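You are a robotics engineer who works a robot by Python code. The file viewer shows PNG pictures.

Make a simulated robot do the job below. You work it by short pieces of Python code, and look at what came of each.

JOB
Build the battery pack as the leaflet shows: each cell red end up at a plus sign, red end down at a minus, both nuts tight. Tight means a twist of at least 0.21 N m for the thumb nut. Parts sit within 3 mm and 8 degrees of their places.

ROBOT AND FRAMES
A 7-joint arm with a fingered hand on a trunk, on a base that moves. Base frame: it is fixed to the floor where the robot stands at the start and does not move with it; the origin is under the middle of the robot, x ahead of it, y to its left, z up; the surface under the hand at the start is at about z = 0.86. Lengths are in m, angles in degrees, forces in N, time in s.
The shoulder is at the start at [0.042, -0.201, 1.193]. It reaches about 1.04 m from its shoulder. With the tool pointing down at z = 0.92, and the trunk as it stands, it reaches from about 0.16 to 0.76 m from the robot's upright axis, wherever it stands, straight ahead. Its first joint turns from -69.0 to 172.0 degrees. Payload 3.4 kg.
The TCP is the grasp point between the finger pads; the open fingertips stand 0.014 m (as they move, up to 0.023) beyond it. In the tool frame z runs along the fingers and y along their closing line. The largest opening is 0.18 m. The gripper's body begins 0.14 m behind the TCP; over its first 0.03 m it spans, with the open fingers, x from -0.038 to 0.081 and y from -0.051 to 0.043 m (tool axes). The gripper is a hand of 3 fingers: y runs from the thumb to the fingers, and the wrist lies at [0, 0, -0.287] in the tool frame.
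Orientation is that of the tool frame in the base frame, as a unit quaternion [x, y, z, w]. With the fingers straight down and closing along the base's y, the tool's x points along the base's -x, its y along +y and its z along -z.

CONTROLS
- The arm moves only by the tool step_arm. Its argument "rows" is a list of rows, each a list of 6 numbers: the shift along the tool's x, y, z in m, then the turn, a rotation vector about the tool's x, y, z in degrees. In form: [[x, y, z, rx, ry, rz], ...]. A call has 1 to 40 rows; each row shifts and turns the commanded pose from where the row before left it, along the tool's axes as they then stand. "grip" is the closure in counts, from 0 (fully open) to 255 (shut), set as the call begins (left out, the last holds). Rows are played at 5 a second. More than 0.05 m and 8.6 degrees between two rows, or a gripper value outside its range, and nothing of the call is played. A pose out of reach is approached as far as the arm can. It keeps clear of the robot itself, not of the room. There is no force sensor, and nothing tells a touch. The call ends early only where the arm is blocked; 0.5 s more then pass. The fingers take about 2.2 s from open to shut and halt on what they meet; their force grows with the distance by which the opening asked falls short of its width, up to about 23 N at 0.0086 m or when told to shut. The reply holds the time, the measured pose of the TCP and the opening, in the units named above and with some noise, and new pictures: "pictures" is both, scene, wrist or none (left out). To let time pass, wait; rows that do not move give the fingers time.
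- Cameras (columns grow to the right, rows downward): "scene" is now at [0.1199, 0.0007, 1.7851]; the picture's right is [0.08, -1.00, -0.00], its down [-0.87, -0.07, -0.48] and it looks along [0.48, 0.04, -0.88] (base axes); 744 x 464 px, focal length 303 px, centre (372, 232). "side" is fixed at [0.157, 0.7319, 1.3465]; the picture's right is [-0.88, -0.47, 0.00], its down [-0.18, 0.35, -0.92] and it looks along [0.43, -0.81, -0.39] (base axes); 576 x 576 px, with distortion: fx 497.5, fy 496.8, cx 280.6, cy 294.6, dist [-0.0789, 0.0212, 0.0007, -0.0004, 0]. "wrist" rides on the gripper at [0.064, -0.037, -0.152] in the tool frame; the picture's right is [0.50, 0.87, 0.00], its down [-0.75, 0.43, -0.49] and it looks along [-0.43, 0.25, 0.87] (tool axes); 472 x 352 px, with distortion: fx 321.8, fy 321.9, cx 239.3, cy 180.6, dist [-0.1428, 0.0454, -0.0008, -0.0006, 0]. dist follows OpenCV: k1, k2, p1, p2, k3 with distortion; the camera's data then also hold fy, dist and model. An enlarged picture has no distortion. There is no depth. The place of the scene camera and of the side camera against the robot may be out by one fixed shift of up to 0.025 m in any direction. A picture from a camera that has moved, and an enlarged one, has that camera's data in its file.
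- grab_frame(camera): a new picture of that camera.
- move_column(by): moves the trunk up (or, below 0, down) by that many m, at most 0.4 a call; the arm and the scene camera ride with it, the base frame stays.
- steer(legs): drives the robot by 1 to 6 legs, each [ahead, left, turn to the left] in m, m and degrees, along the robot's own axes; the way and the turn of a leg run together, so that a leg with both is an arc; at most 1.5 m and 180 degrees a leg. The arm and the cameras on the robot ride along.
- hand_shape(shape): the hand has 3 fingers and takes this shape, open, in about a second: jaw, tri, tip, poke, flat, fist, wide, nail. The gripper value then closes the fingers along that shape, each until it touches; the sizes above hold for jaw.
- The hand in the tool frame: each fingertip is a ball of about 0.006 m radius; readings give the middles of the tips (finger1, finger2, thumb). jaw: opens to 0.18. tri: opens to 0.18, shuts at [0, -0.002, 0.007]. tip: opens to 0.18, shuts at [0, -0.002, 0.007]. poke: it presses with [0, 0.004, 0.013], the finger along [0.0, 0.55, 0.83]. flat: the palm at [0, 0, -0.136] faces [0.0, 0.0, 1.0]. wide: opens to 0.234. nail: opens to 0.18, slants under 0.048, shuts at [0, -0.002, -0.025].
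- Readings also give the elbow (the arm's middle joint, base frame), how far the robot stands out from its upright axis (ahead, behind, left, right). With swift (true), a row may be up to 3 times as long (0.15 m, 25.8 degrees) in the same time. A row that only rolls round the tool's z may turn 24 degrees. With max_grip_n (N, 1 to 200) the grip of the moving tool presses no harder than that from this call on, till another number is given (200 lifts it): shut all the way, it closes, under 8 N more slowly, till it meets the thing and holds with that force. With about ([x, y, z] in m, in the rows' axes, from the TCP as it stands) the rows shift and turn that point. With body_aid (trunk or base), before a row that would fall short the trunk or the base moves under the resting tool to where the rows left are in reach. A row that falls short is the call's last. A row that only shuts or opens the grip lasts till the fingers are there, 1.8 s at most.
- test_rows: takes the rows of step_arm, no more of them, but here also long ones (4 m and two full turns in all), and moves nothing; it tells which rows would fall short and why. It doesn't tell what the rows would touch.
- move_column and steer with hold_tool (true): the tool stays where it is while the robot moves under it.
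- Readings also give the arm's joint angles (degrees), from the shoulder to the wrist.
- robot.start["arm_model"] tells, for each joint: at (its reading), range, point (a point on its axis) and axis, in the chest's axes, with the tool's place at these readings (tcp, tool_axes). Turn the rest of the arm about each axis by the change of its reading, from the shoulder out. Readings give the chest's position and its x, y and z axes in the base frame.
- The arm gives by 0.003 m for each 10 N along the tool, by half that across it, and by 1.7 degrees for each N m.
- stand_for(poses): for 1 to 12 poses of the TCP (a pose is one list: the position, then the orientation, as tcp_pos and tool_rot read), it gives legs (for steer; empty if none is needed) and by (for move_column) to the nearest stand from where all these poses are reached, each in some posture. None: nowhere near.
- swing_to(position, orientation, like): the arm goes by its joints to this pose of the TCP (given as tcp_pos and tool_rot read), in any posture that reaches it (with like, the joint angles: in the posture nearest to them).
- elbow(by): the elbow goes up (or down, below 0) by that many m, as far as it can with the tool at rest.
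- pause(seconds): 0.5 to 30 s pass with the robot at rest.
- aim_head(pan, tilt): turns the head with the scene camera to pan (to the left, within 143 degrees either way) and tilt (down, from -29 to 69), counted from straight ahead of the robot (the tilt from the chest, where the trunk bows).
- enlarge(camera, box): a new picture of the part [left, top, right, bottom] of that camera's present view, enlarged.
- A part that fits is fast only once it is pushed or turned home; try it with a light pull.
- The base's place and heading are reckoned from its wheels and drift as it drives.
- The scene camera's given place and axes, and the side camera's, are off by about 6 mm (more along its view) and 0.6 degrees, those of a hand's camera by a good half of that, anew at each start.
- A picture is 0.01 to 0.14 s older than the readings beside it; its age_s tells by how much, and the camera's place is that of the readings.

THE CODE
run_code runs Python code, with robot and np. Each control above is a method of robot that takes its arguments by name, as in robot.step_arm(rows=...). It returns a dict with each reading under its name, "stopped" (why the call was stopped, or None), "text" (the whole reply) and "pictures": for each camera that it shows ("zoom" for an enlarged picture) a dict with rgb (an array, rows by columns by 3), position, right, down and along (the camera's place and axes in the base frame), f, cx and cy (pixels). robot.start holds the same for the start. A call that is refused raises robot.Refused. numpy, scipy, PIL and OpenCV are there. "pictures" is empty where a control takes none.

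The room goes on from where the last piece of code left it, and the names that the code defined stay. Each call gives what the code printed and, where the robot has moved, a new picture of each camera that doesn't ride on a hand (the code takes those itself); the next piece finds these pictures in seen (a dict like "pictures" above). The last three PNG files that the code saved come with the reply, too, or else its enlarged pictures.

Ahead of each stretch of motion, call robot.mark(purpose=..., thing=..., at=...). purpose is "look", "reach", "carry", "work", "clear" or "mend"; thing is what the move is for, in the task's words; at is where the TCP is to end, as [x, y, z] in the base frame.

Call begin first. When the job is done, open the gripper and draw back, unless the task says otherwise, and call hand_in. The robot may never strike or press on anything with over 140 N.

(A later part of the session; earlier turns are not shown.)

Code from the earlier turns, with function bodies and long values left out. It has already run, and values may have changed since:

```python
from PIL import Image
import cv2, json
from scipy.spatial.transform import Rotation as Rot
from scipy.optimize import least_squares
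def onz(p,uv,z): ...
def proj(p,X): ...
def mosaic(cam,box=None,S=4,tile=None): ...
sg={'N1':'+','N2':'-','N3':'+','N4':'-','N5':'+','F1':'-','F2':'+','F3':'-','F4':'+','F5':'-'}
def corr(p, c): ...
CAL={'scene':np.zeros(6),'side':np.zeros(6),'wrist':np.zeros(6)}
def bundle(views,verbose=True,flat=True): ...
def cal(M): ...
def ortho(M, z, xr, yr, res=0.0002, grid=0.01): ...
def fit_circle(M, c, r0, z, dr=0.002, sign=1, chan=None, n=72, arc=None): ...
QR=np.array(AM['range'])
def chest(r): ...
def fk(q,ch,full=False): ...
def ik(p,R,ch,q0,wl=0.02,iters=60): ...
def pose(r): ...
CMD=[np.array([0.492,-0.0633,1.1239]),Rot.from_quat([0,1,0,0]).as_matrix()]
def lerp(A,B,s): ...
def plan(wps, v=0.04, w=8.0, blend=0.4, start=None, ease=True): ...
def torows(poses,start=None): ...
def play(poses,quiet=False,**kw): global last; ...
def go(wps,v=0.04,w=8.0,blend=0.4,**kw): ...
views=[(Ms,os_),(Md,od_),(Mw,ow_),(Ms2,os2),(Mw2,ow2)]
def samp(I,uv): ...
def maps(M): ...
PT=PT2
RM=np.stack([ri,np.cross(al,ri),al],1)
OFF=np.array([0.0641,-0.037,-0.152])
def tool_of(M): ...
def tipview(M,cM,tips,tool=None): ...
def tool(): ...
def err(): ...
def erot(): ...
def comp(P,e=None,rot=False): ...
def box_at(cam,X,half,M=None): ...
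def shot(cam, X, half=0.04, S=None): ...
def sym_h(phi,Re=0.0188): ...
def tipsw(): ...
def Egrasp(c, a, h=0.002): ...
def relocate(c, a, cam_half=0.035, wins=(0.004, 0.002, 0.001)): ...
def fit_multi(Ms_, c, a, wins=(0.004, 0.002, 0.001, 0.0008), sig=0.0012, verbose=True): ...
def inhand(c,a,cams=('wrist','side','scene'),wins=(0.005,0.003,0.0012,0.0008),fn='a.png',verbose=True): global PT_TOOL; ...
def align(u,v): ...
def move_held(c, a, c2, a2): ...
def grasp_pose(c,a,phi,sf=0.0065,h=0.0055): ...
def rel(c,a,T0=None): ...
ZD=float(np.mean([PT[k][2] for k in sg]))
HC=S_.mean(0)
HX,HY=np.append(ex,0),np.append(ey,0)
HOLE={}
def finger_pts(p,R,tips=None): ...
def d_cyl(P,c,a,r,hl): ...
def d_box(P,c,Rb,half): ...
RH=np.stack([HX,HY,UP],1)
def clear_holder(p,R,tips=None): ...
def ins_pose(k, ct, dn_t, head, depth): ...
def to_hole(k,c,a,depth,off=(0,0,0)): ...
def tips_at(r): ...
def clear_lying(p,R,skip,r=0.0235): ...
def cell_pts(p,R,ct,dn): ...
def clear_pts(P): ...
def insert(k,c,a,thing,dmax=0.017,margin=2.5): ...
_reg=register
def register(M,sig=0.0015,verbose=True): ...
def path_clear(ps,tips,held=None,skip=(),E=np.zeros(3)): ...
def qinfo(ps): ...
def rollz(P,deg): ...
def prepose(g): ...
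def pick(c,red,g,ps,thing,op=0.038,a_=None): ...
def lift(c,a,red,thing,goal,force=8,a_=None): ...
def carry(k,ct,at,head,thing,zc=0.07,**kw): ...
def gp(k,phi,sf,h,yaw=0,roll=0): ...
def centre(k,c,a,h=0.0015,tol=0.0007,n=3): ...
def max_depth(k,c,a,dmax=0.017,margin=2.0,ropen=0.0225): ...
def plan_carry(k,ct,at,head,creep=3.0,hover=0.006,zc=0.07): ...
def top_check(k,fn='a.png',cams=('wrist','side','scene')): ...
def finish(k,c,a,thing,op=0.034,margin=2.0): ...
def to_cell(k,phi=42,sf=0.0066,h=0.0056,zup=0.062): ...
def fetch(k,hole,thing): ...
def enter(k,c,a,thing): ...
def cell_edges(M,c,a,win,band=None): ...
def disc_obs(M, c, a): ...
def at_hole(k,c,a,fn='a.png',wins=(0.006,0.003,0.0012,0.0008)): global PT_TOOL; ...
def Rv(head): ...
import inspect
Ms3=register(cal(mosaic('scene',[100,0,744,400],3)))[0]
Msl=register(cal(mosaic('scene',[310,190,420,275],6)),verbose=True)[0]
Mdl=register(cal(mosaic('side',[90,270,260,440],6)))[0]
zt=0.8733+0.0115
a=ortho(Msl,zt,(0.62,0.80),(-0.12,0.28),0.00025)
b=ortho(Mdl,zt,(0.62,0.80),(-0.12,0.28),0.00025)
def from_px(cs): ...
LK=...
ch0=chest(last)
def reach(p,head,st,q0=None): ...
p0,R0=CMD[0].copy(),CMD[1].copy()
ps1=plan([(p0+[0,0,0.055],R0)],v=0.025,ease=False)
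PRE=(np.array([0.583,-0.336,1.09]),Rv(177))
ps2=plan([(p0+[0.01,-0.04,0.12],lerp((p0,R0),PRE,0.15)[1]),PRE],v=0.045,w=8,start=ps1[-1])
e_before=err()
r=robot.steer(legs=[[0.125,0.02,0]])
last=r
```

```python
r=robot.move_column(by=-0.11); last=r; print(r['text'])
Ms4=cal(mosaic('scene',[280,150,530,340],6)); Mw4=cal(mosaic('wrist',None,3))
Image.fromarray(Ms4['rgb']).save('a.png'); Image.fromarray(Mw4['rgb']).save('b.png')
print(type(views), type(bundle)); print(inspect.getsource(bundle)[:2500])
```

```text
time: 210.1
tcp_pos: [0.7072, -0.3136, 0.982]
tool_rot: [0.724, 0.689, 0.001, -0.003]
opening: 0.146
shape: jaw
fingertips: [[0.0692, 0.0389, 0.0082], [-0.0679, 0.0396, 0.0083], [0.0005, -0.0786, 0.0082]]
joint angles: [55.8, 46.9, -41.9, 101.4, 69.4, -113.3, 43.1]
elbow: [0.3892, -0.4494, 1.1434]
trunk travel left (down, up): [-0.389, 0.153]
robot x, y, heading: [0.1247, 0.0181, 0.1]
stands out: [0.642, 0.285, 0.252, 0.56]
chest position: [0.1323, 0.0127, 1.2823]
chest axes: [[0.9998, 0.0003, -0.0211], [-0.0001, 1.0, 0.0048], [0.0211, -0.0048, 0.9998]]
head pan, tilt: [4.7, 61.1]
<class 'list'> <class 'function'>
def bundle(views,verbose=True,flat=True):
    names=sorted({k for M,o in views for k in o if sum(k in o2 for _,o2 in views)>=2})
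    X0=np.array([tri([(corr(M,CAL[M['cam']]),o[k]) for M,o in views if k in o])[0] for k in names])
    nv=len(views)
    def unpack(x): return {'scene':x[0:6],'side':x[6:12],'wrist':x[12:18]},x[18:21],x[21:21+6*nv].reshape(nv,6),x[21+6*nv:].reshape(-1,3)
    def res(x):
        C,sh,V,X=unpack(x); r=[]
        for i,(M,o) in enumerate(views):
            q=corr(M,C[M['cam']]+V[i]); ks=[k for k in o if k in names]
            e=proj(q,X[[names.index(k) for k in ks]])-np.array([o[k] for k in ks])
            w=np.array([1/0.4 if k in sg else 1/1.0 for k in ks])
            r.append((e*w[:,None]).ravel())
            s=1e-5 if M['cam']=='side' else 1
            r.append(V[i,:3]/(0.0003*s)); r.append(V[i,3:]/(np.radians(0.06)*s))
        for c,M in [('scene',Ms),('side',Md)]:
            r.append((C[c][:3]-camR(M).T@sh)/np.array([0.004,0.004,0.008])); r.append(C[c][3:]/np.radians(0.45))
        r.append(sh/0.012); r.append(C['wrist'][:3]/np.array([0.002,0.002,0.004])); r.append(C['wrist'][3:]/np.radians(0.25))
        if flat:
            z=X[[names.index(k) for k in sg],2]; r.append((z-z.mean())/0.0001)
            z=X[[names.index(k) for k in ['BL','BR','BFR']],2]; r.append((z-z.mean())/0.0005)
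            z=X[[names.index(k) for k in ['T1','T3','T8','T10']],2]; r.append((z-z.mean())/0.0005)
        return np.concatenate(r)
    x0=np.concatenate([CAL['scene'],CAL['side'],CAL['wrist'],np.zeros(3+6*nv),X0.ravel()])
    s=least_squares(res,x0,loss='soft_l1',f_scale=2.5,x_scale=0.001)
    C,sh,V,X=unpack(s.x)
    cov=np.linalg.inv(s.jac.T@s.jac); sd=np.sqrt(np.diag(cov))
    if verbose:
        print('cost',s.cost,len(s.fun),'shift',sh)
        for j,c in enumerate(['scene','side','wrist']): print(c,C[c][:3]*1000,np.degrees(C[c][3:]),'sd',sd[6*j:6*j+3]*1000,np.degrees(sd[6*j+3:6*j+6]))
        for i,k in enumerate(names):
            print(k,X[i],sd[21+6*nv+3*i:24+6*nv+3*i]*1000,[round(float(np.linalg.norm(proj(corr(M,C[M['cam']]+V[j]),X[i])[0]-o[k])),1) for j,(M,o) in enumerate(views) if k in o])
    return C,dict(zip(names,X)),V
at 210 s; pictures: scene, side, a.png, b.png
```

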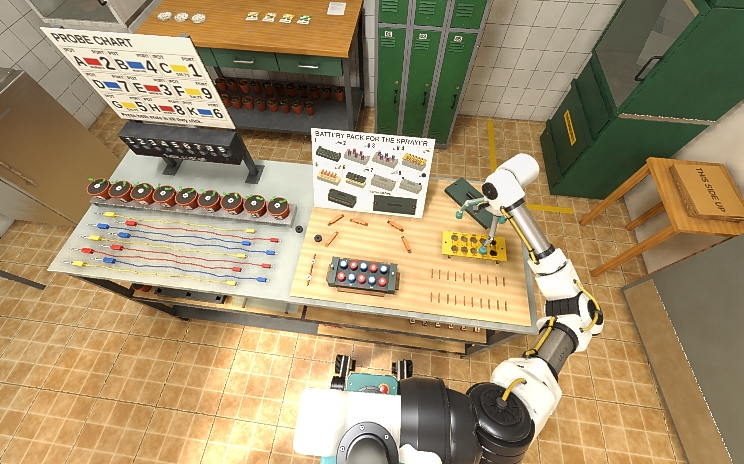

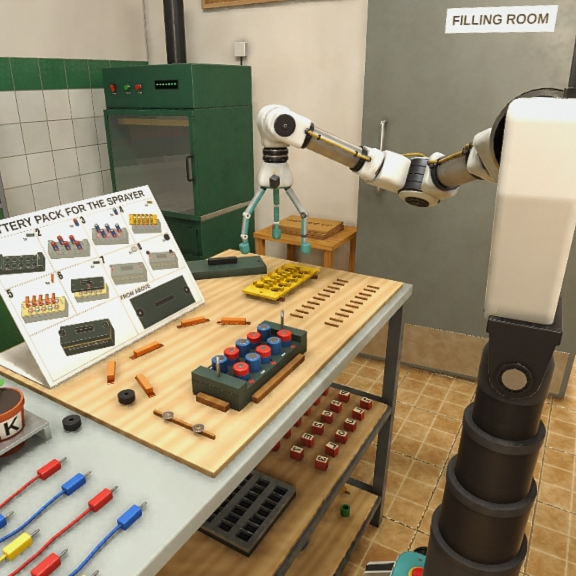

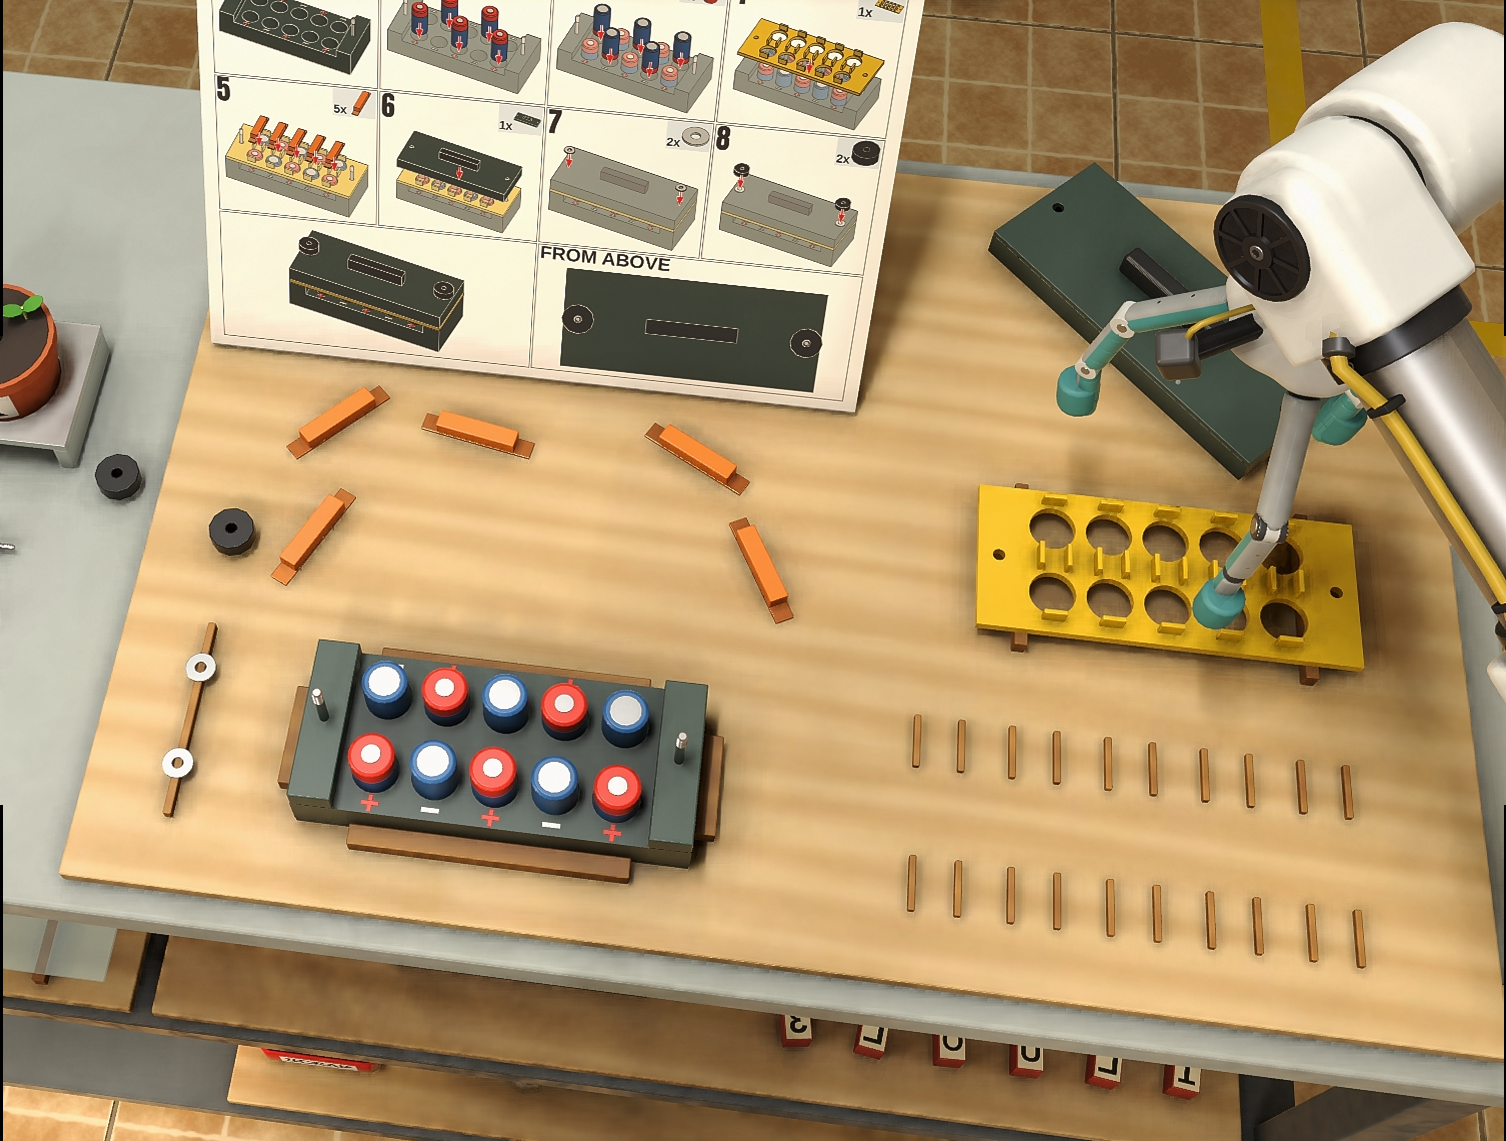

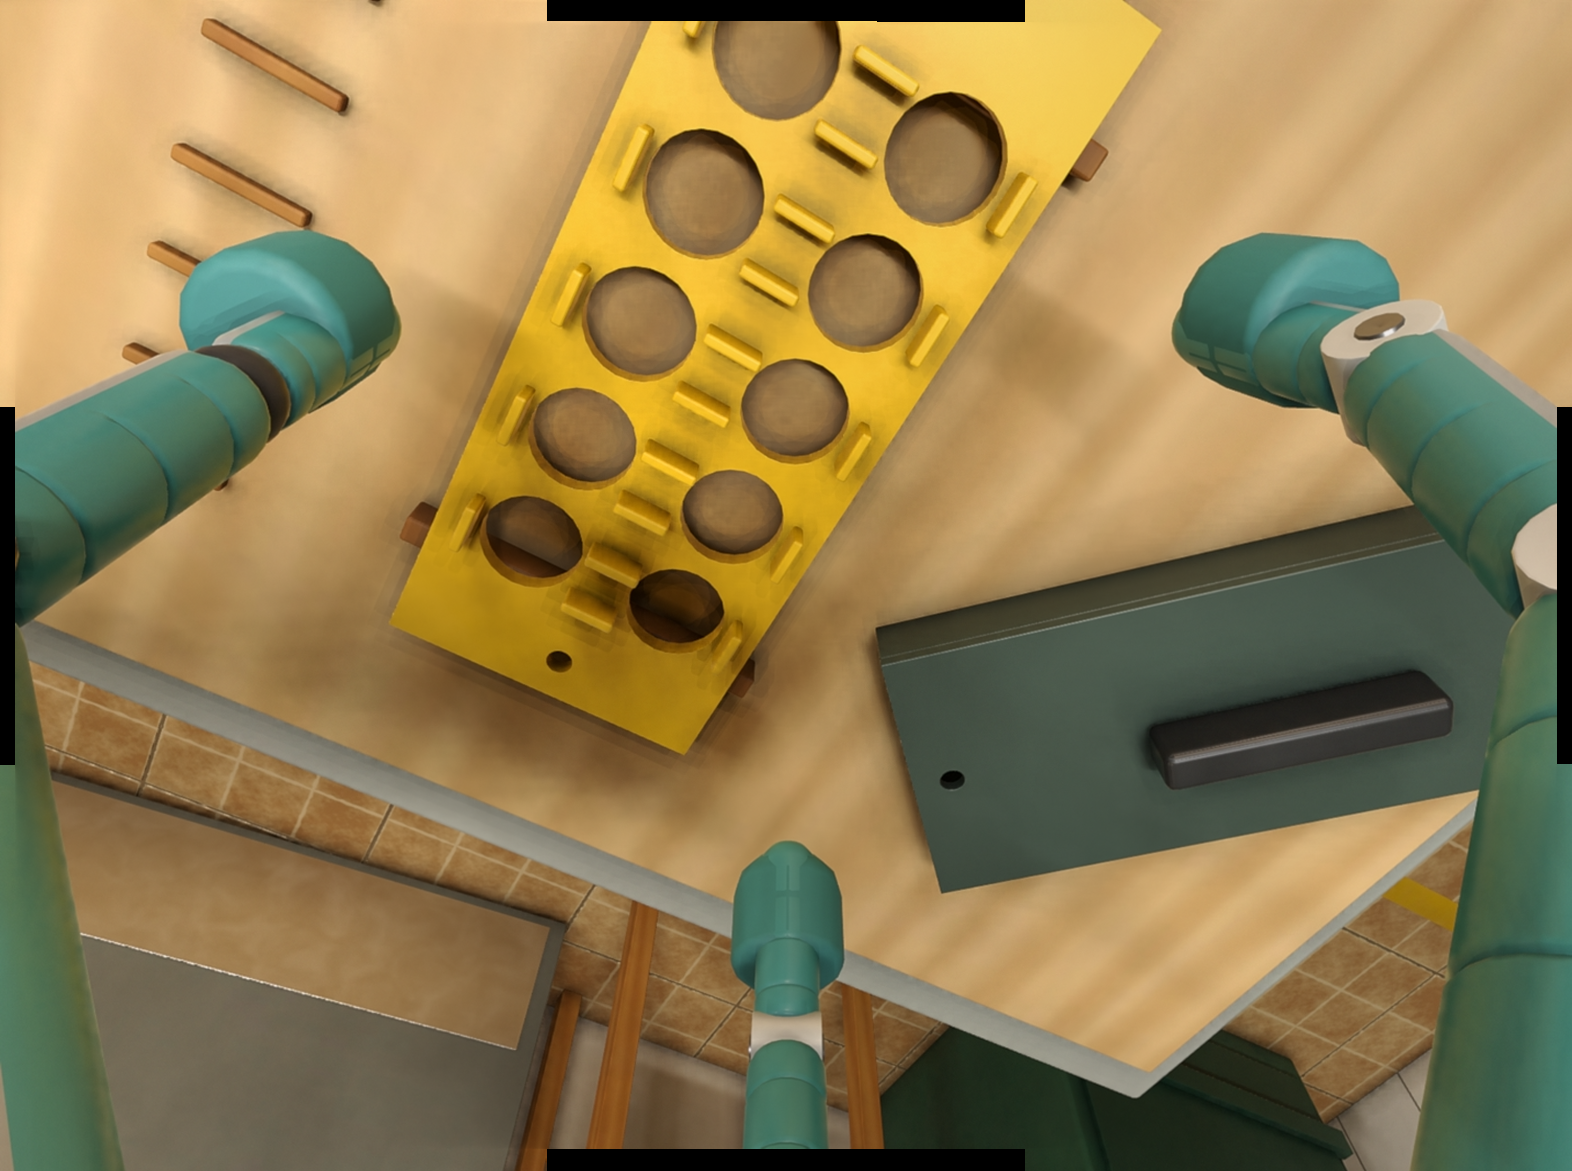

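```python
def blob(M,X,rad_m,kind,guess=None):
    q=proj(M,X)[0] if guess is None else np.array(guess,float); ppm=M['f']/np.linalg.norm(X-M['position']); rad=int(rad_m*ppm)
    for it in range(2):
        x0,y0=int(round(q[0]))-rad,int(round(q[1]))-rad
        w=M['rgb'][y0:y0+2*rad+1,x0:x0+2*rad+1].astype(float)
        s={'+':w[...,0]-w[...,1],'-':w.min(2),'dark':-w.mean(2),'wash':w[...,2]}[kind]
        th=(np.median(s)+np.percentile(s,98))/2
        n,lab,st,cen=cv2.connectedComponentsWithStats((s>th).astype(np.uint8))
        j=1+np.argmin(np.linalg.norm(cen[1:]-rad,axis=1)+1000*(st[1:,4]<0.2*st[1:,4].max())); q=np.array([x0,y0])+cen[j]
    return q
ob={}
for k,g in dict(N1=(369,802),N2=(430,810),N3=(490,817),N4=(551,825),N5=(612,832)).items(): ob[k]=blob(Ms4,PT[k],0.0075,sg[k],g)
for k,g in dict(YH1=(999,554),YH2=(1336,592),NA=(231,528),NB=(117,473)).items(): ob[k]=blob(Ms4,PT[k],0.007,'dark',g)
for k,g in dict(W1=(178,762),W2=(201,667)).items():
    X=onz(Ms4,g,PT[k][2]); c,r_,e=fit_circle(Ms4,X,0.009,PT[k][2],sign=-1,chan=lambda I:I[...,2]); ob[k]=proj(Ms4,np.append(c,PT[k][2]))[0]; print(k,r_,e)
for k in ob: print(k,np.round(ob[k],1),np.round((onz(Ms4,ob[k],PT[k][2])-PT[k])*1000,1))
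ow={k:blob(Mw4,PT[k],0.007,'dark',g) for k,g in dict(YH2=(559,661),LH2=(952,779)).items()}
for k in ow: print(k,np.round(ow[k],1),np.round((onz(Mw4,ow[k],PT[k][2])-PT[k])*1000,1))
PC=(PT['YH1']+PT['YH2'])/2; d=PT['YH1']-PT['YH2']; print(PC,np.linalg.norm(d),np.degrees(np.arctan2(d[1],d[0]))-90)
for k in HOLE:
    X=PC+(HOLE[k]-HC3 if 'HC3' in globals() else HOLE[k]-np.append(HC[:2],ZD)); X[2]=0.891
    out=[]
    for M in (Mw4,Ms4,Ms3):
        try:
            c,r_,e=fit_circle(M,X,0.0138,0.891,dr=0.003,sign=1,chan=lambda I:I[...,0]); out.append((np.round((c-X[:2])*1000,1).tolist(),round(r_*1000,1),round(e,2)))
        except Exception as ex: out.append(None)
    print(k,out)
```

```text
W1 0.00880504536005253 0.13658665646507778
W2 0.008742442286184432 0.14291192617579568
N1 [369.3 802.4] [-1.9  0.2  0. ]
N2 [429.2 809.8] [-1.9  0.4  0. ]
N3 [490.1 817.3] [-1.9  0.2  0. ]
N4 [550.3 824.7] [-1.9  0.5  0. ]
N5 [611.9 832.5] [-1.9  0.2  0. ]
YH1 [998.6 554.2] [-1.5  0.4  0. ]
YH2 [1336.  592.] [-2.   0.3  0. ]
NA [230.6 527.5] [-1.6  0.8  0. ]
NB [116.2 472.6] [-1.7  0.6  0. ]
W1 [177.2 762.4] [-1.7  0.6  0. ]
W2 [200.3 666.7] [-1.7  0.6  0. ]
YH2 [558.6 660.9] [ 0.4 -1.3  0. ]
LH2 [951.8 779.5] [ 1.3 -1.5  0. ]
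[ 0.6903 -0.3147  0.891 ] 0.19991135500510737 -2.784846068306564
N1 [([0.8, -0.7], np.float64(13.7), 0.15), ([-1.5, 0.4], np.float64(13.8), 0.19), ([0.1, 0.5], np.float64(13.7), 0.48)]
N2 [([0.8, -0.7], np.float64(13.9), 0.07), ([-1.7, 0.5], np.float64(13.9), 0.18), ([0.0, 0.4], np.float64(13.7), 0.49)]
N3 [([0.8, -0.9], np.float64(14.0), 0.07), ([-1.4, 0.5], np.float64(13.8), 0.22), ([0.1, 0.3], np.float64(13.7), 0.48)]
N4 [([0.8, 0.4], np.float64(12.7), 0.25), ([-1.1, 1.3], np.float64(13.0), 1.38), ([0.5, 0.4], np.float64(13.6), 0.48)]
N5 [([0.8, -1.1], np.float64(13.9), 0.08), ([-1.7, 0.5], np.float64(13.9), 0.39), ([0.6, 0.5], np.float64(13.4), 0.44)]
F1 [([0.3, -0.5], np.float64(13.4), 0.18), ([-1.6, 0.4], np.float64(13.8), 0.18), ([0.3, 0.5], np.float64(13.4), 0.43)]
F2 [([0.9, -0.7], np.float64(13.9), 0.08), ([-1.6, 0.6], np.float64(13.9), 0.19), ([0.1, 0.2], np.float64(13.6), 0.34)]
F3 [([0.9, -0.8], np.float64(13.9), 0.08), ([-1.5, 0.6], np.float64(13.8), 0.14), ([-0.2, 0.2], np.float64(13.8), 0.36)]
F4 [([0.5, 0.5], np.float64(12.7), 0.22), ([-1.7, 0.9], np.float64(13.5), 1.28), ([0.0, 0.4], np.float64(13.4), 0.34)]
F5 [([1.0, -1.1], np.float64(13.9), 0.07), ([-1.4, 1.0], np.float64(13.9), 0.63), ([0.3, 0.6], np.float64(13.7), 0.36)]
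at 210 s; pictures: none, as the robot has not moved
```

```python
OFFW={'scene':np.array([0.0018,-0.0004,0]),'wrist':np.array([-0.0008,0.0009,0]),'side':np.array([-0.0001,0.0003,0.0002])}
def cal(M):
    q=corr(M,CAL[M['cam']]); q['position']=q['position']+OFFW[M['cam']]; return q
def shifted(M,d):
    q=dict(M); q['position']=M['position']+d; return q
Ms4=shifted(Ms4,OFFW['scene']); Mw4=shifted(Mw4,OFFW['wrist'])
def tool():
    w=robot.grab_frame(camera='wrist')['pictures']['wrist']; p,R=tool_of(w); return p+OFFW['wrist'],R
def register(M,sig=0.0015,verbose=True):
    if M['cam']=='side': return M,np.zeros(3),9
    return _reg(M,sig,verbose)
print(RM,OFF,HX,HY)
PC=np.array([0.6903,-0.3145,0.891])
for M,uv in [(Ms4,(1021,485)),(Ms4,(1019,646)),(Ms4,(1310,678)),(Mw4,(1097,152)),(Mw4,(412,520)),(Mw4,(745,672))]:
    X=onz(M,uv,0.885); print(np.round(RH.T@(X-PC)*1000,1))
tp,tR=tool(); print(tp,pose(last)[0],np.degrees(Rot.from_matrix(tR@Rv(177.05).T).as_rotvec()),np.degrees(Rot.from_matrix(pose(last)[1]@Rv(177.05).T).as_rotvec()))
CMD[0],CMD[1]=tp-np.array([0.002,0.001,0.001]),Rv(176.95)
GP=(np.append((PC+HX*0.0178)[:2],0.8935),Rv(177.05))
ps=plan([comp(GP,e=np.array([0.002,0.001,0.001]))],v=0.022)
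print(GP[0],qinfo(ps)); print(robot.test_rows(rows=torows(ps))['text'][:400])
```

```text
[[ 0.5    -0.7538 -0.4263]
 [ 0.866   0.4352  0.2461]
 [ 0.     -0.4923  0.8704]] [ 0.0641 -0.037  -0.152 ] [ 0.9987 -0.0516  0.    ] [0.0516 0.9987 0.    ]
[53.3 85.4 -6. ]
[-56.3  85.8  -6. ]
[-55.3 -83.4  -6. ]
[52.4 87.3 -6. ]
[-53.4 -82.   -6. ]
[ 51.1 -80.1  -6. ]
[ 0.7089 -0.3143  0.9826] [ 0.7072 -0.3136  0.982 ] [0.2309 0.0177 0.0295] [0.3284 0.1537 0.1121]
[ 0.7081 -0.3154  0.8935] {'rows': 6, 'elbow': np.float64(100.0), 'q6': np.float64(-111.0), 'q7': np.float64(41.0), 'ikerr': np.float64(0.0)}
every row is in reach
fingertips at the last pose, as now bent (base frame): [[0.749, -0.248, 0.884], [0.742, -0.383, 0.884], [0.628, -0.31, 0.884]]
at 210 s; pictures: scene, side
```

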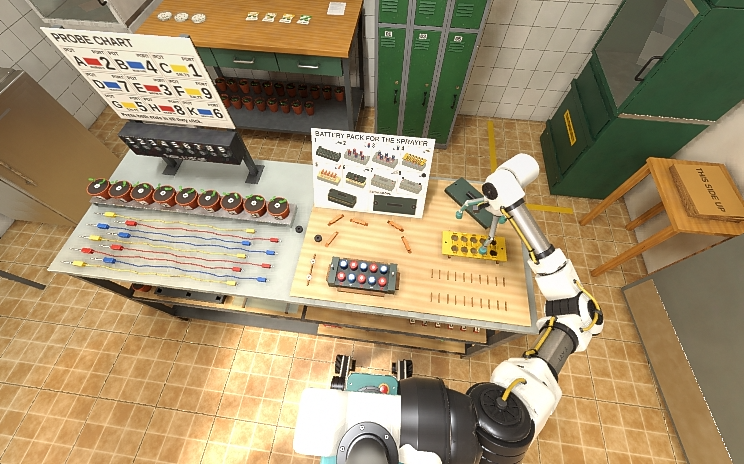

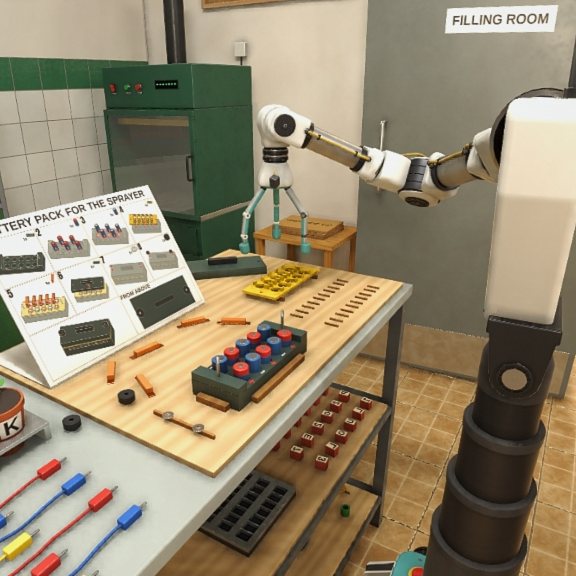

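```python
robot.mark(purpose='reach',thing='yellow plate',at=list(map(float,GP[0])))
play(ps)
def tools(n=3):
    T_=[tool() for i in range(n)]; return np.mean([t[0] for t in T_],0),Rot.from_matrix([t[1] for t in T_]).mean().as_matrix()
tp,tR=tools(); print('tool-GP',np.round((tp-GP[0])*1000,1),np.degrees(Rot.from_matrix(tR@GP[1].T).as_rotvec()))
tips=np.array([tp+tR@np.array(t) for t in last['fingertips']]); print(np.round((tips-PC)@RH*1000,1))
Mw=cal(mosaic('wrist',None,3)); Md_=cal(shot('side',PC,0.14))
def mark_pts(M,P,col=(255,0,0),r=2):
    im=M['rgb'].copy()
    for q in proj(M,P): cv2.circle(im,(int(round(q[0])),int(round(q[1]))),r,col,-1)
    return im
def rect(c,R,a,b,n=30):
    s=np.linspace(-1,1,n); o=np.ones(n)
    return c+np.concatenate([np.stack([s*a,o*b,0*s],1),np.stack([s*a,-o*b,0*s],1),np.stack([o*a,s*b,0*s],1),np.stack([-o*a,s*b,0*s],1)])@R.T
Image.fromarray(mark_pts(Mw,np.vstack([rect(PC,RH,0.047,0.112),tips]))).save('a.png'); Image.fromarray(mark_pts(Md_,np.vstack([rect(PC,RH,0.047,0.112),tips]),r=1)).save('b.png')
```

```text
t 211.7 rows 6 tcp [ 0.7054 -0.3115  0.8921] err mm [-0.7  4.9 -0.4] deg [0.33 0.15 0.11] open 0.146 q [53.1, 49.9, -52.3, 99.5, 67.8, -99.9, 42.6]
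tool-GP [-1.5  3.6 -1.2] [ 0.3794  0.1785 -0.0488]
[[ 55.1  72.7  -6.6]
 [ 55.7 -64.4  -7.6]
 [-62.5   4.1  -6.7]]
at 212 s; pictures: scene, side, a.png, b.png
```

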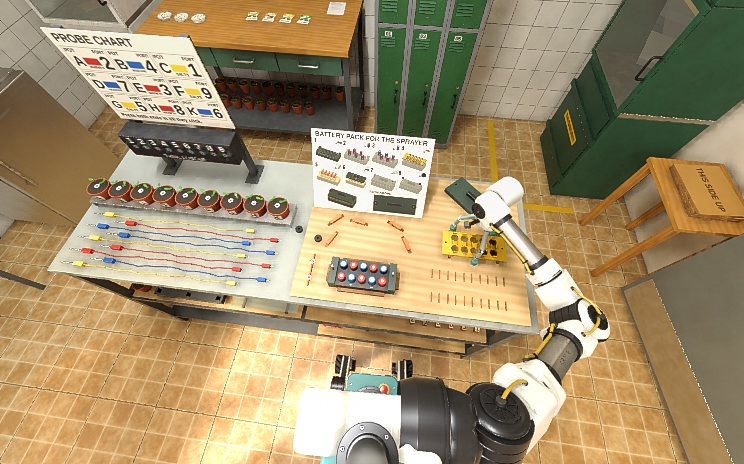

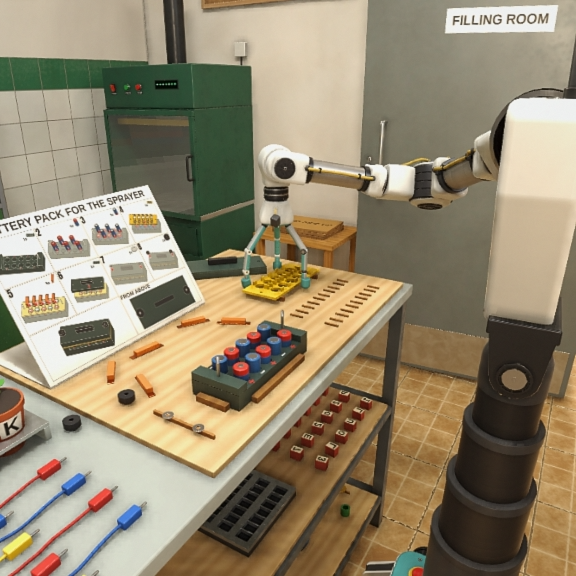

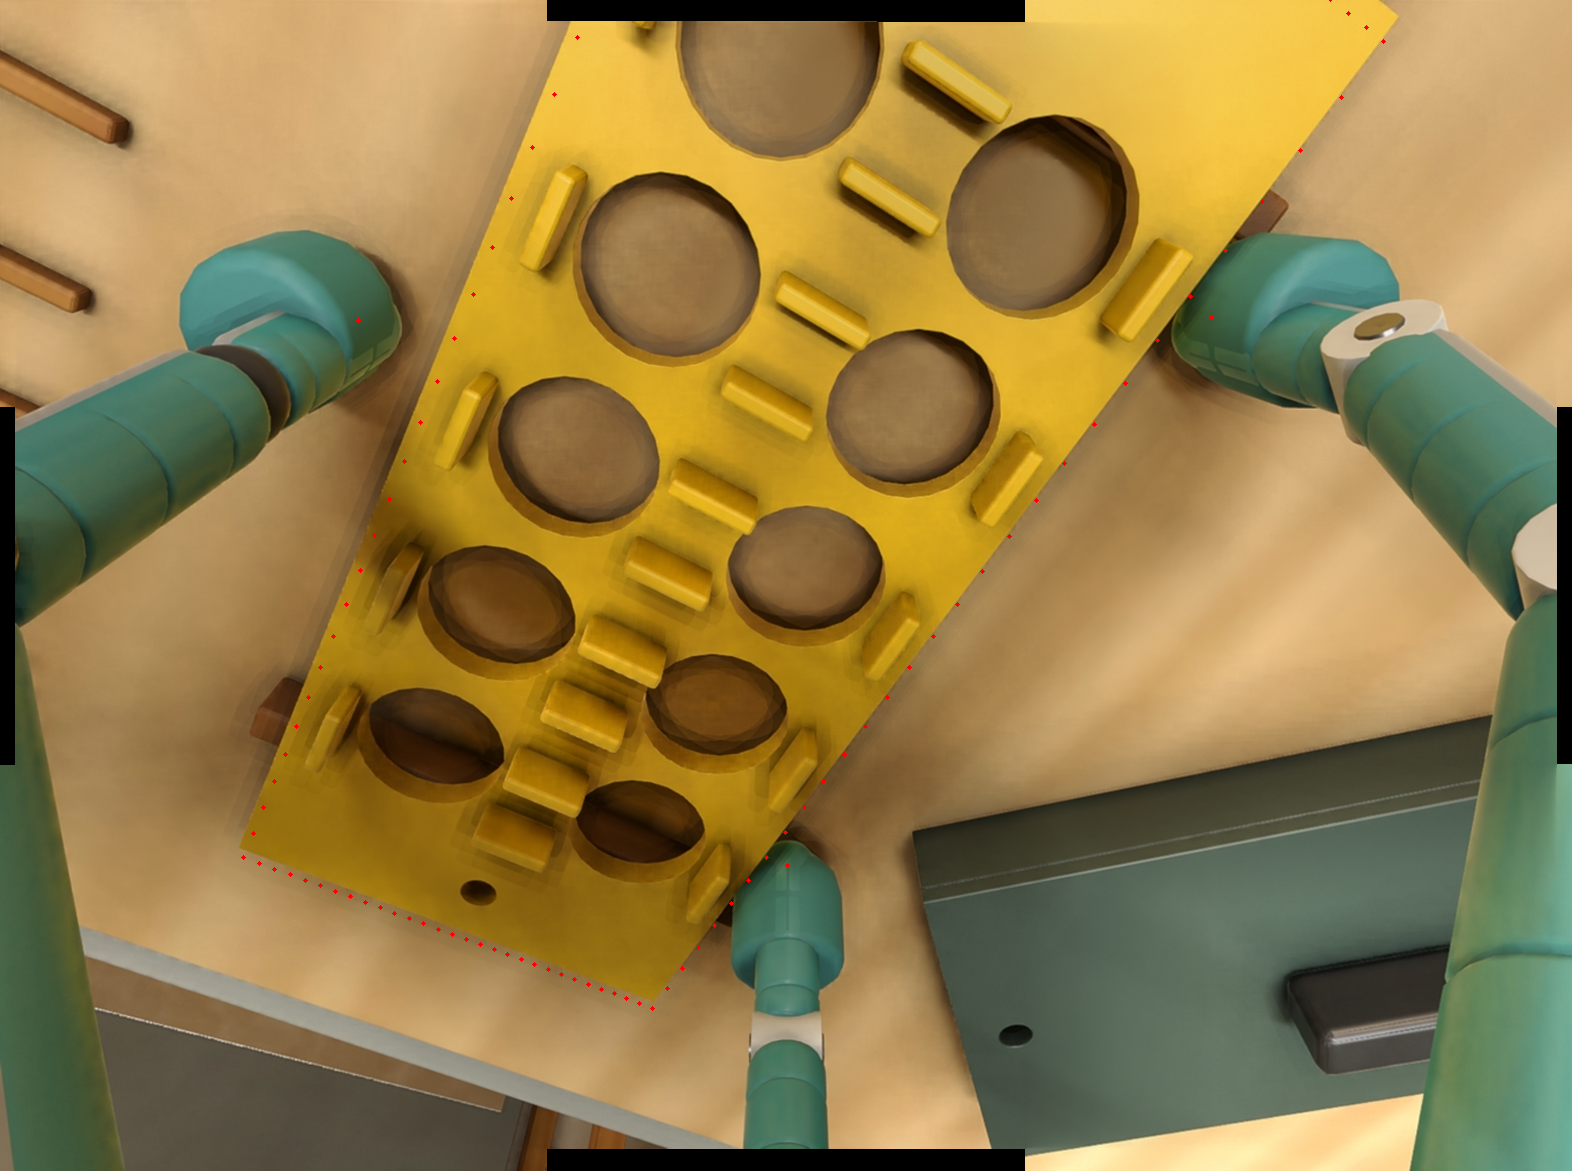

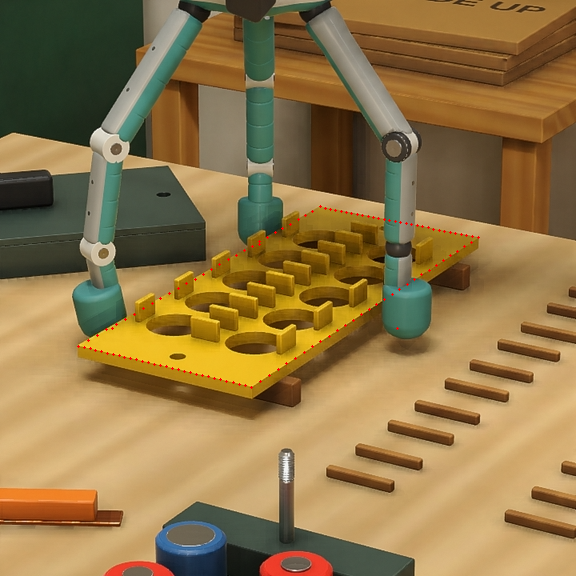

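```python
P=(CMD[0]+np.array([0.001,-0.002,0.0013]),CMD[1])
play([P,P,P],grip=83,max_grip_n=12)
print(last['fingertips'])
tp,tR=tools(); tips=np.array([tp+tR@np.array(t) for t in last['fingertips']]); print(np.round((tips-PC)@RH*1000,1))
Mw=cal(mosaic('wrist',None,3)); Md_=cal(shot('side',PC,0.14))
Image.fromarray(mark_pts(Mw,np.vstack([rect(PC,RH,0.047,0.112),tips]))).save('a.png'); Image.fromarray(mark_pts(Md_,np.vstack([rect(PC,RH,0.047,0.112),tips]),r=1)).save('b.png')
```

```text
t 212.8 rows 3 tcp [ 0.7069 -0.3142  0.8948] err mm [-0.2  4.2  1. ] deg [0.25 0.07 0.11] open 0.1163 q [53.3, 49.9, -52.2, 99.3, 67.8, -100.0, 42.4]
[[0.0475, 0.0327, 0.0089], [-0.0489, 0.033, 0.0083], [-0.0002, -0.07, 0.0067]]
[[ 49.4  48.4  -4.7]
 [ 49.7 -48.   -4.3]
 [-53.3   0.7  -2.6]]
at 213 s; pictures: scene, side, a.png, b.png
```

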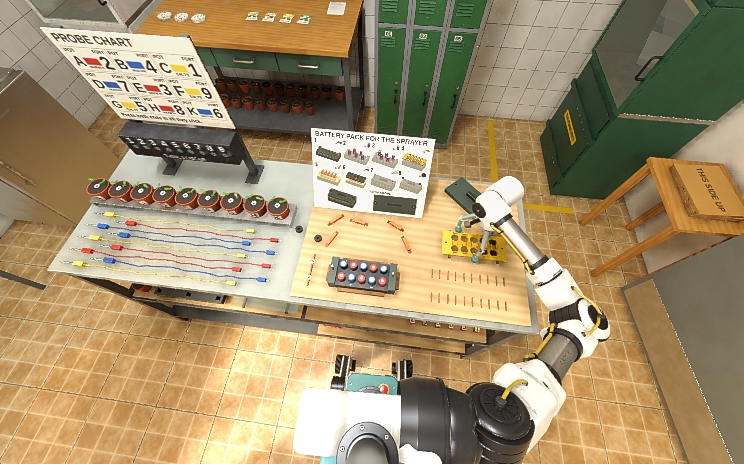

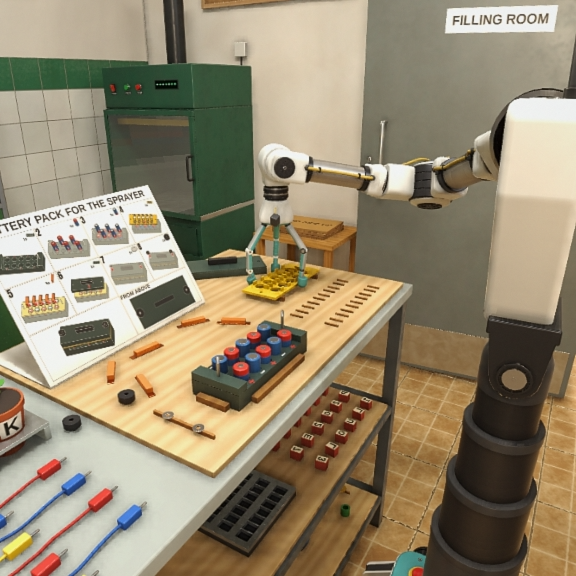

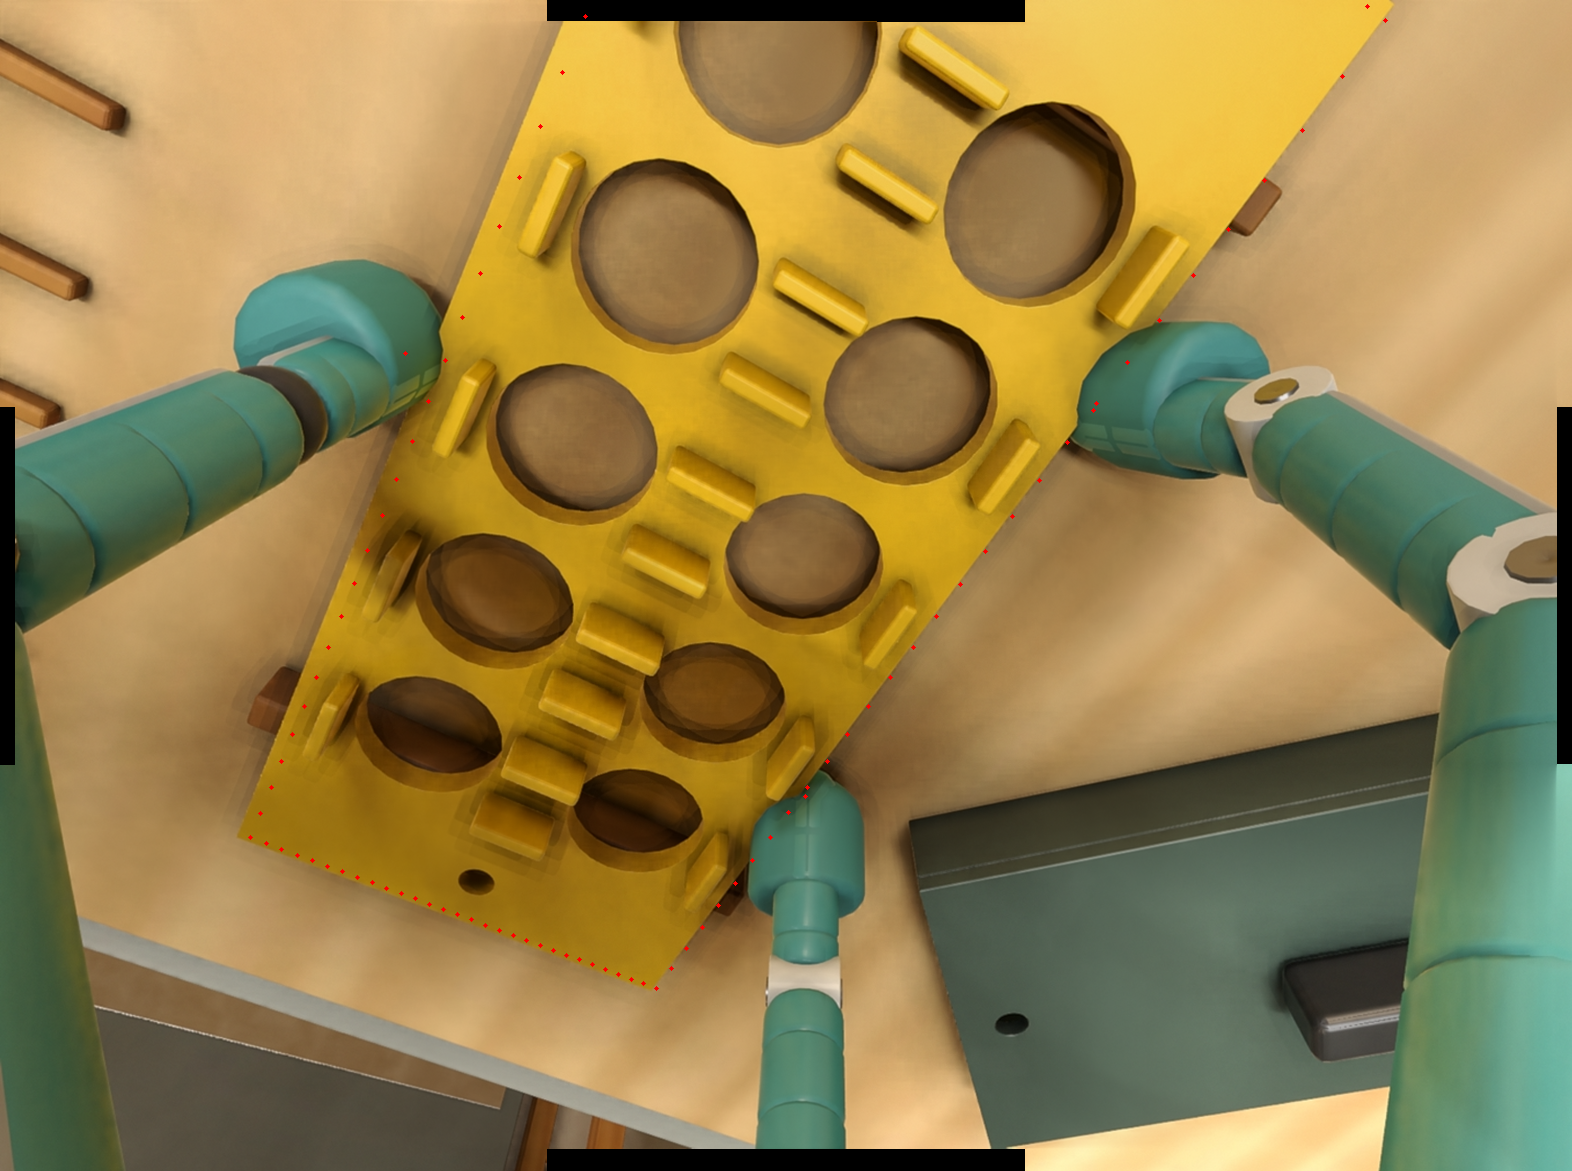

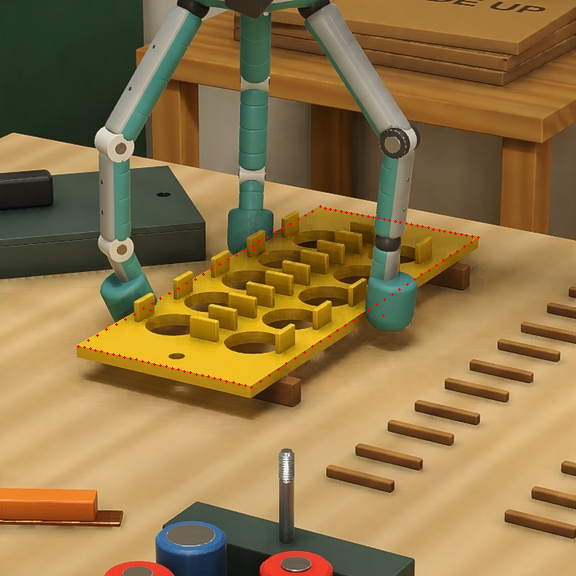

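```python
def circ(c,r,n,out=-1):
    th=np.linspace(0,2*np.pi,n,endpoint=False); e=np.stack([np.cos(th),np.sin(th),0*th],1); return np.array(c)+r*e,out*e
def rectn(a,b,z=0,step=0.003,c=(0,0)):
    P=[];N=[]
    for s in (1,-1):
        t=np.arange(-b+step,b-step/2,step); P.append(np.stack([c[0]+s*a+0*t,c[1]+t,z+0*t],1)); N.append(np.tile([s,0,0],(len(t),1)))
        t=np.arange(-a+step,a-step/2,step); P.append(np.stack([c[0]+t,c[1]+s*b+0*t,z+0*t],1)); N.append(np.tile([0,s,0],(len(t),1)))
    return np.vstack(P),np.vstack(N).astype(float)
def join(*ms): return np.vstack([m[0] for m in ms]),np.vstack([m[1] for m in ms])
PLATE=join(rectn(0.047,0.112),*[circ((sx*0.022,j*0.034,0),0.0138,24) for sx in (1,-1) for j in range(-2,3)],*[circ((0,s*0.1,0),0.00372,24) for s in (1,-1)])
yel=lambda I:(I[...,0]+I[...,1])/2-I[...,2]
def edge_obs(M,I,X,N,Lm,thr,inside=None):
    uv=proj(M,X); Tn=np.cross(N,np.array([0,0,1.])) if X.shape==N.shape else None
    t=proj(M,X+Tn*1e-4)-uv; t/=np.linalg.norm(t,axis=1,keepdims=True)+1e-12; n=np.stack([-t[:,1],t[:,0]],1)
    n*=np.sign(((proj(M,X+N*1e-4)-uv)*n).sum(1))[:,None]
    ppm=M['f']/np.linalg.norm(X-M['position'],axis=1); L=np.maximum(Lm*ppm,2.0); s=np.linspace(-1,1,41)
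    U=uv[:,None]+n[:,None]*(L[:,None]*s)[...,None]; H,W=I.shape
    ok=(U[...,0].min(1)>3)&(U[...,0].max(1)<W-4)&(U[...,1].min(1)>3)&(U[...,1].max(1)<H-4)&((X-M['position'])@np.array(M['along'])>0.02)
    pr=cv2.remap(I,U[...,0].astype(np.float32),U[...,1].astype(np.float32),cv2.INTER_CUBIC)
    ok&=samp(M['rgb'].max(2),U).min(1)>4
    g=-np.gradient(pr,axis=1)/(L[:,None]/20); sc=g*np.exp(-0.5*(s/0.8)**2); k=np.clip(sc.argmax(1),1,39); i=np.arange(len(k))
    a,b,c=g[i,k-1],g[i,k],g[i,k+1]; sub=np.clip(0.5*(a-c)/np.minimum(a-2*b+c,-1e-6),-1,1)
    ok&=(b>thr)&(k>1)&(k<39)
    E=uv+n*(L*(k+sub-20)/20)[:,None]
    if inside is not None: ok&=inside(samp(M['rgb'],(E-n*3)[None])[0])
    return E,n,ok,ppm
def fit_model(Ms_,model,c,R,chan,Ls=(0.004,0.002,0.001,0.0008),thr=3,inside=None,prior=(0.01,0.1),free=range(6),verbose=True):
    Is=[cv2.GaussianBlur(chan(M['rgb'].astype(np.float32)),(0,0),0.9) for M in Ms_]; c0,R0=np.array(c,float),R; x=np.zeros(6); free=list(free)
    mods=model if isinstance(model,list) else [model]*len(Ms_)
    def pose_(x): return c0+x[:3],Rot.from_rotvec(x[3:]).as_matrix()@R0
    pr=np.array([prior[0]]*3+[prior[1]]*3) if len(prior)==2 else np.array(prior)
    for Lm in Ls:
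        c,R=pose_(x); obs=[edge_obs(M,I,c+m[0]@R.T,m[1]@R.T,Lm,thr,inside) for M,I,m in zip(Ms_,Is,mods)]
        def res(y):
            xx=x.copy(); xx[free]=y; c,R=pose_(xx)
            r=[((proj(M,c+m[0][ok]@R.T)-E[ok])*n[ok]).sum(1)/np.maximum(0.5,ppm[ok]*max(0.00012,Lm*0.12)) for M,m,(E,n,ok,ppm) in zip(Ms_,mods,obs) if ok.any()]
            return np.concatenate(r+[xx/pr])
        s=least_squares(res,x[free],loss='cauchy',x_scale=1e-3); x[free]=s.x
    if verbose: print('   fit',[M['cam'] for M in Ms_],'pts',[int(o[2].sum()) for o in obs],'med',round(float(np.median(np.abs(s.fun))),2))
    return pose_(x)
isyel=lambda C:(yel(C)>60)&(C[:,2]<0.45*C[:,0])&(C[:,1]>0.55*C[:,0])
def show(c,R,c0,R0): return np.round(R0.T@(c-c0)*1000,2).tolist(),np.round(np.degrees(Rot.from_matrix(R0.T@R).as_rotvec()),2).tolist()
def in_tool(M,c,R):
    p,Rt=tool_of(M); return Rt.T@(c-p),Rt.T@R
c,R=fit_model([Mw],PLATE,PC,RH,yel,inside=isyel); print('wrist',show(c,R,PC,RH)); HELD0=in_tool(Mw,c,R); print(HELD0)
c,R=fit_model([Md_,Ms4],PLATE,PC,RH,yel,inside=isyel); print('side+scene',show(c,R,PC,RH))
robot.mark(purpose='carry',thing='yellow plate',at=[0.563,0.072,0.929])
go([(CMD[0]+[0,0,0.03],CMD[1])],v=0.008)
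print(last['fingertips'])
Mw=cal(mosaic('wrist',None,3)); p,Rt=tool_of(Mw)
c,R=fit_model([Mw],PLATE,p+Rt@HELD0[0],Rt@HELD0[1],yel,inside=isyel); HELD=in_tool(Mw,c,R); print('wrist',show(c,R,PC,RH),'in hand',show(*HELD,*HELD0))
Md_=cal(shot('side',c,0.14)); Image.fromarray(mark_pts(Md_,c+PLATE[0]@R.T,r=1)).save('b.png'); Image.fromarray(mark_pts(Mw,c+PLATE[0]@R.T)).save('a.png')
```

```text
fit ['wrist'] pts [377] med 1.03
wrist ([-1.83, 1.68, 2.72], [0.12, -0.07, -0.08])
(array([-0.0027, -0.0189, -0.0028]), array([[-0.0046,  1.    ,  0.0043],
       [ 1.    ,  0.0046,  0.003 ],
       [ 0.003 ,  0.0043, -1.    ]]))
   fit ['side', 'scene'] pts [335, 446] med 0.7
side+scene ([0.02, 0.07, 0.44], [0.01, -0.16, -0.11])
t 214.4 rows 5 tcp [ 0.7064 -0.3156  0.9238] err mm [-0.7  2.8  0. ] deg [0.33 0.15 0.11] open 0.1221 q [55.3, 50.3, -50.9, 100.4, 69.7, -103.0, 43.0]
[[0.0549, 0.0332, 0.0073], [-0.0549, 0.0338, 0.008], [0.0, -0.0706, 0.0069]]
   fit ['wrist'] pts [340] med 1.03
wrist ([-1.36, 1.68, 31.25], [0.27, 0.09, -0.11]) in hand ([-0.75, -0.08, -0.21], [0.0, 0.14, -0.06])
at 214 s; pictures: scene, side, b.png, a.png
```

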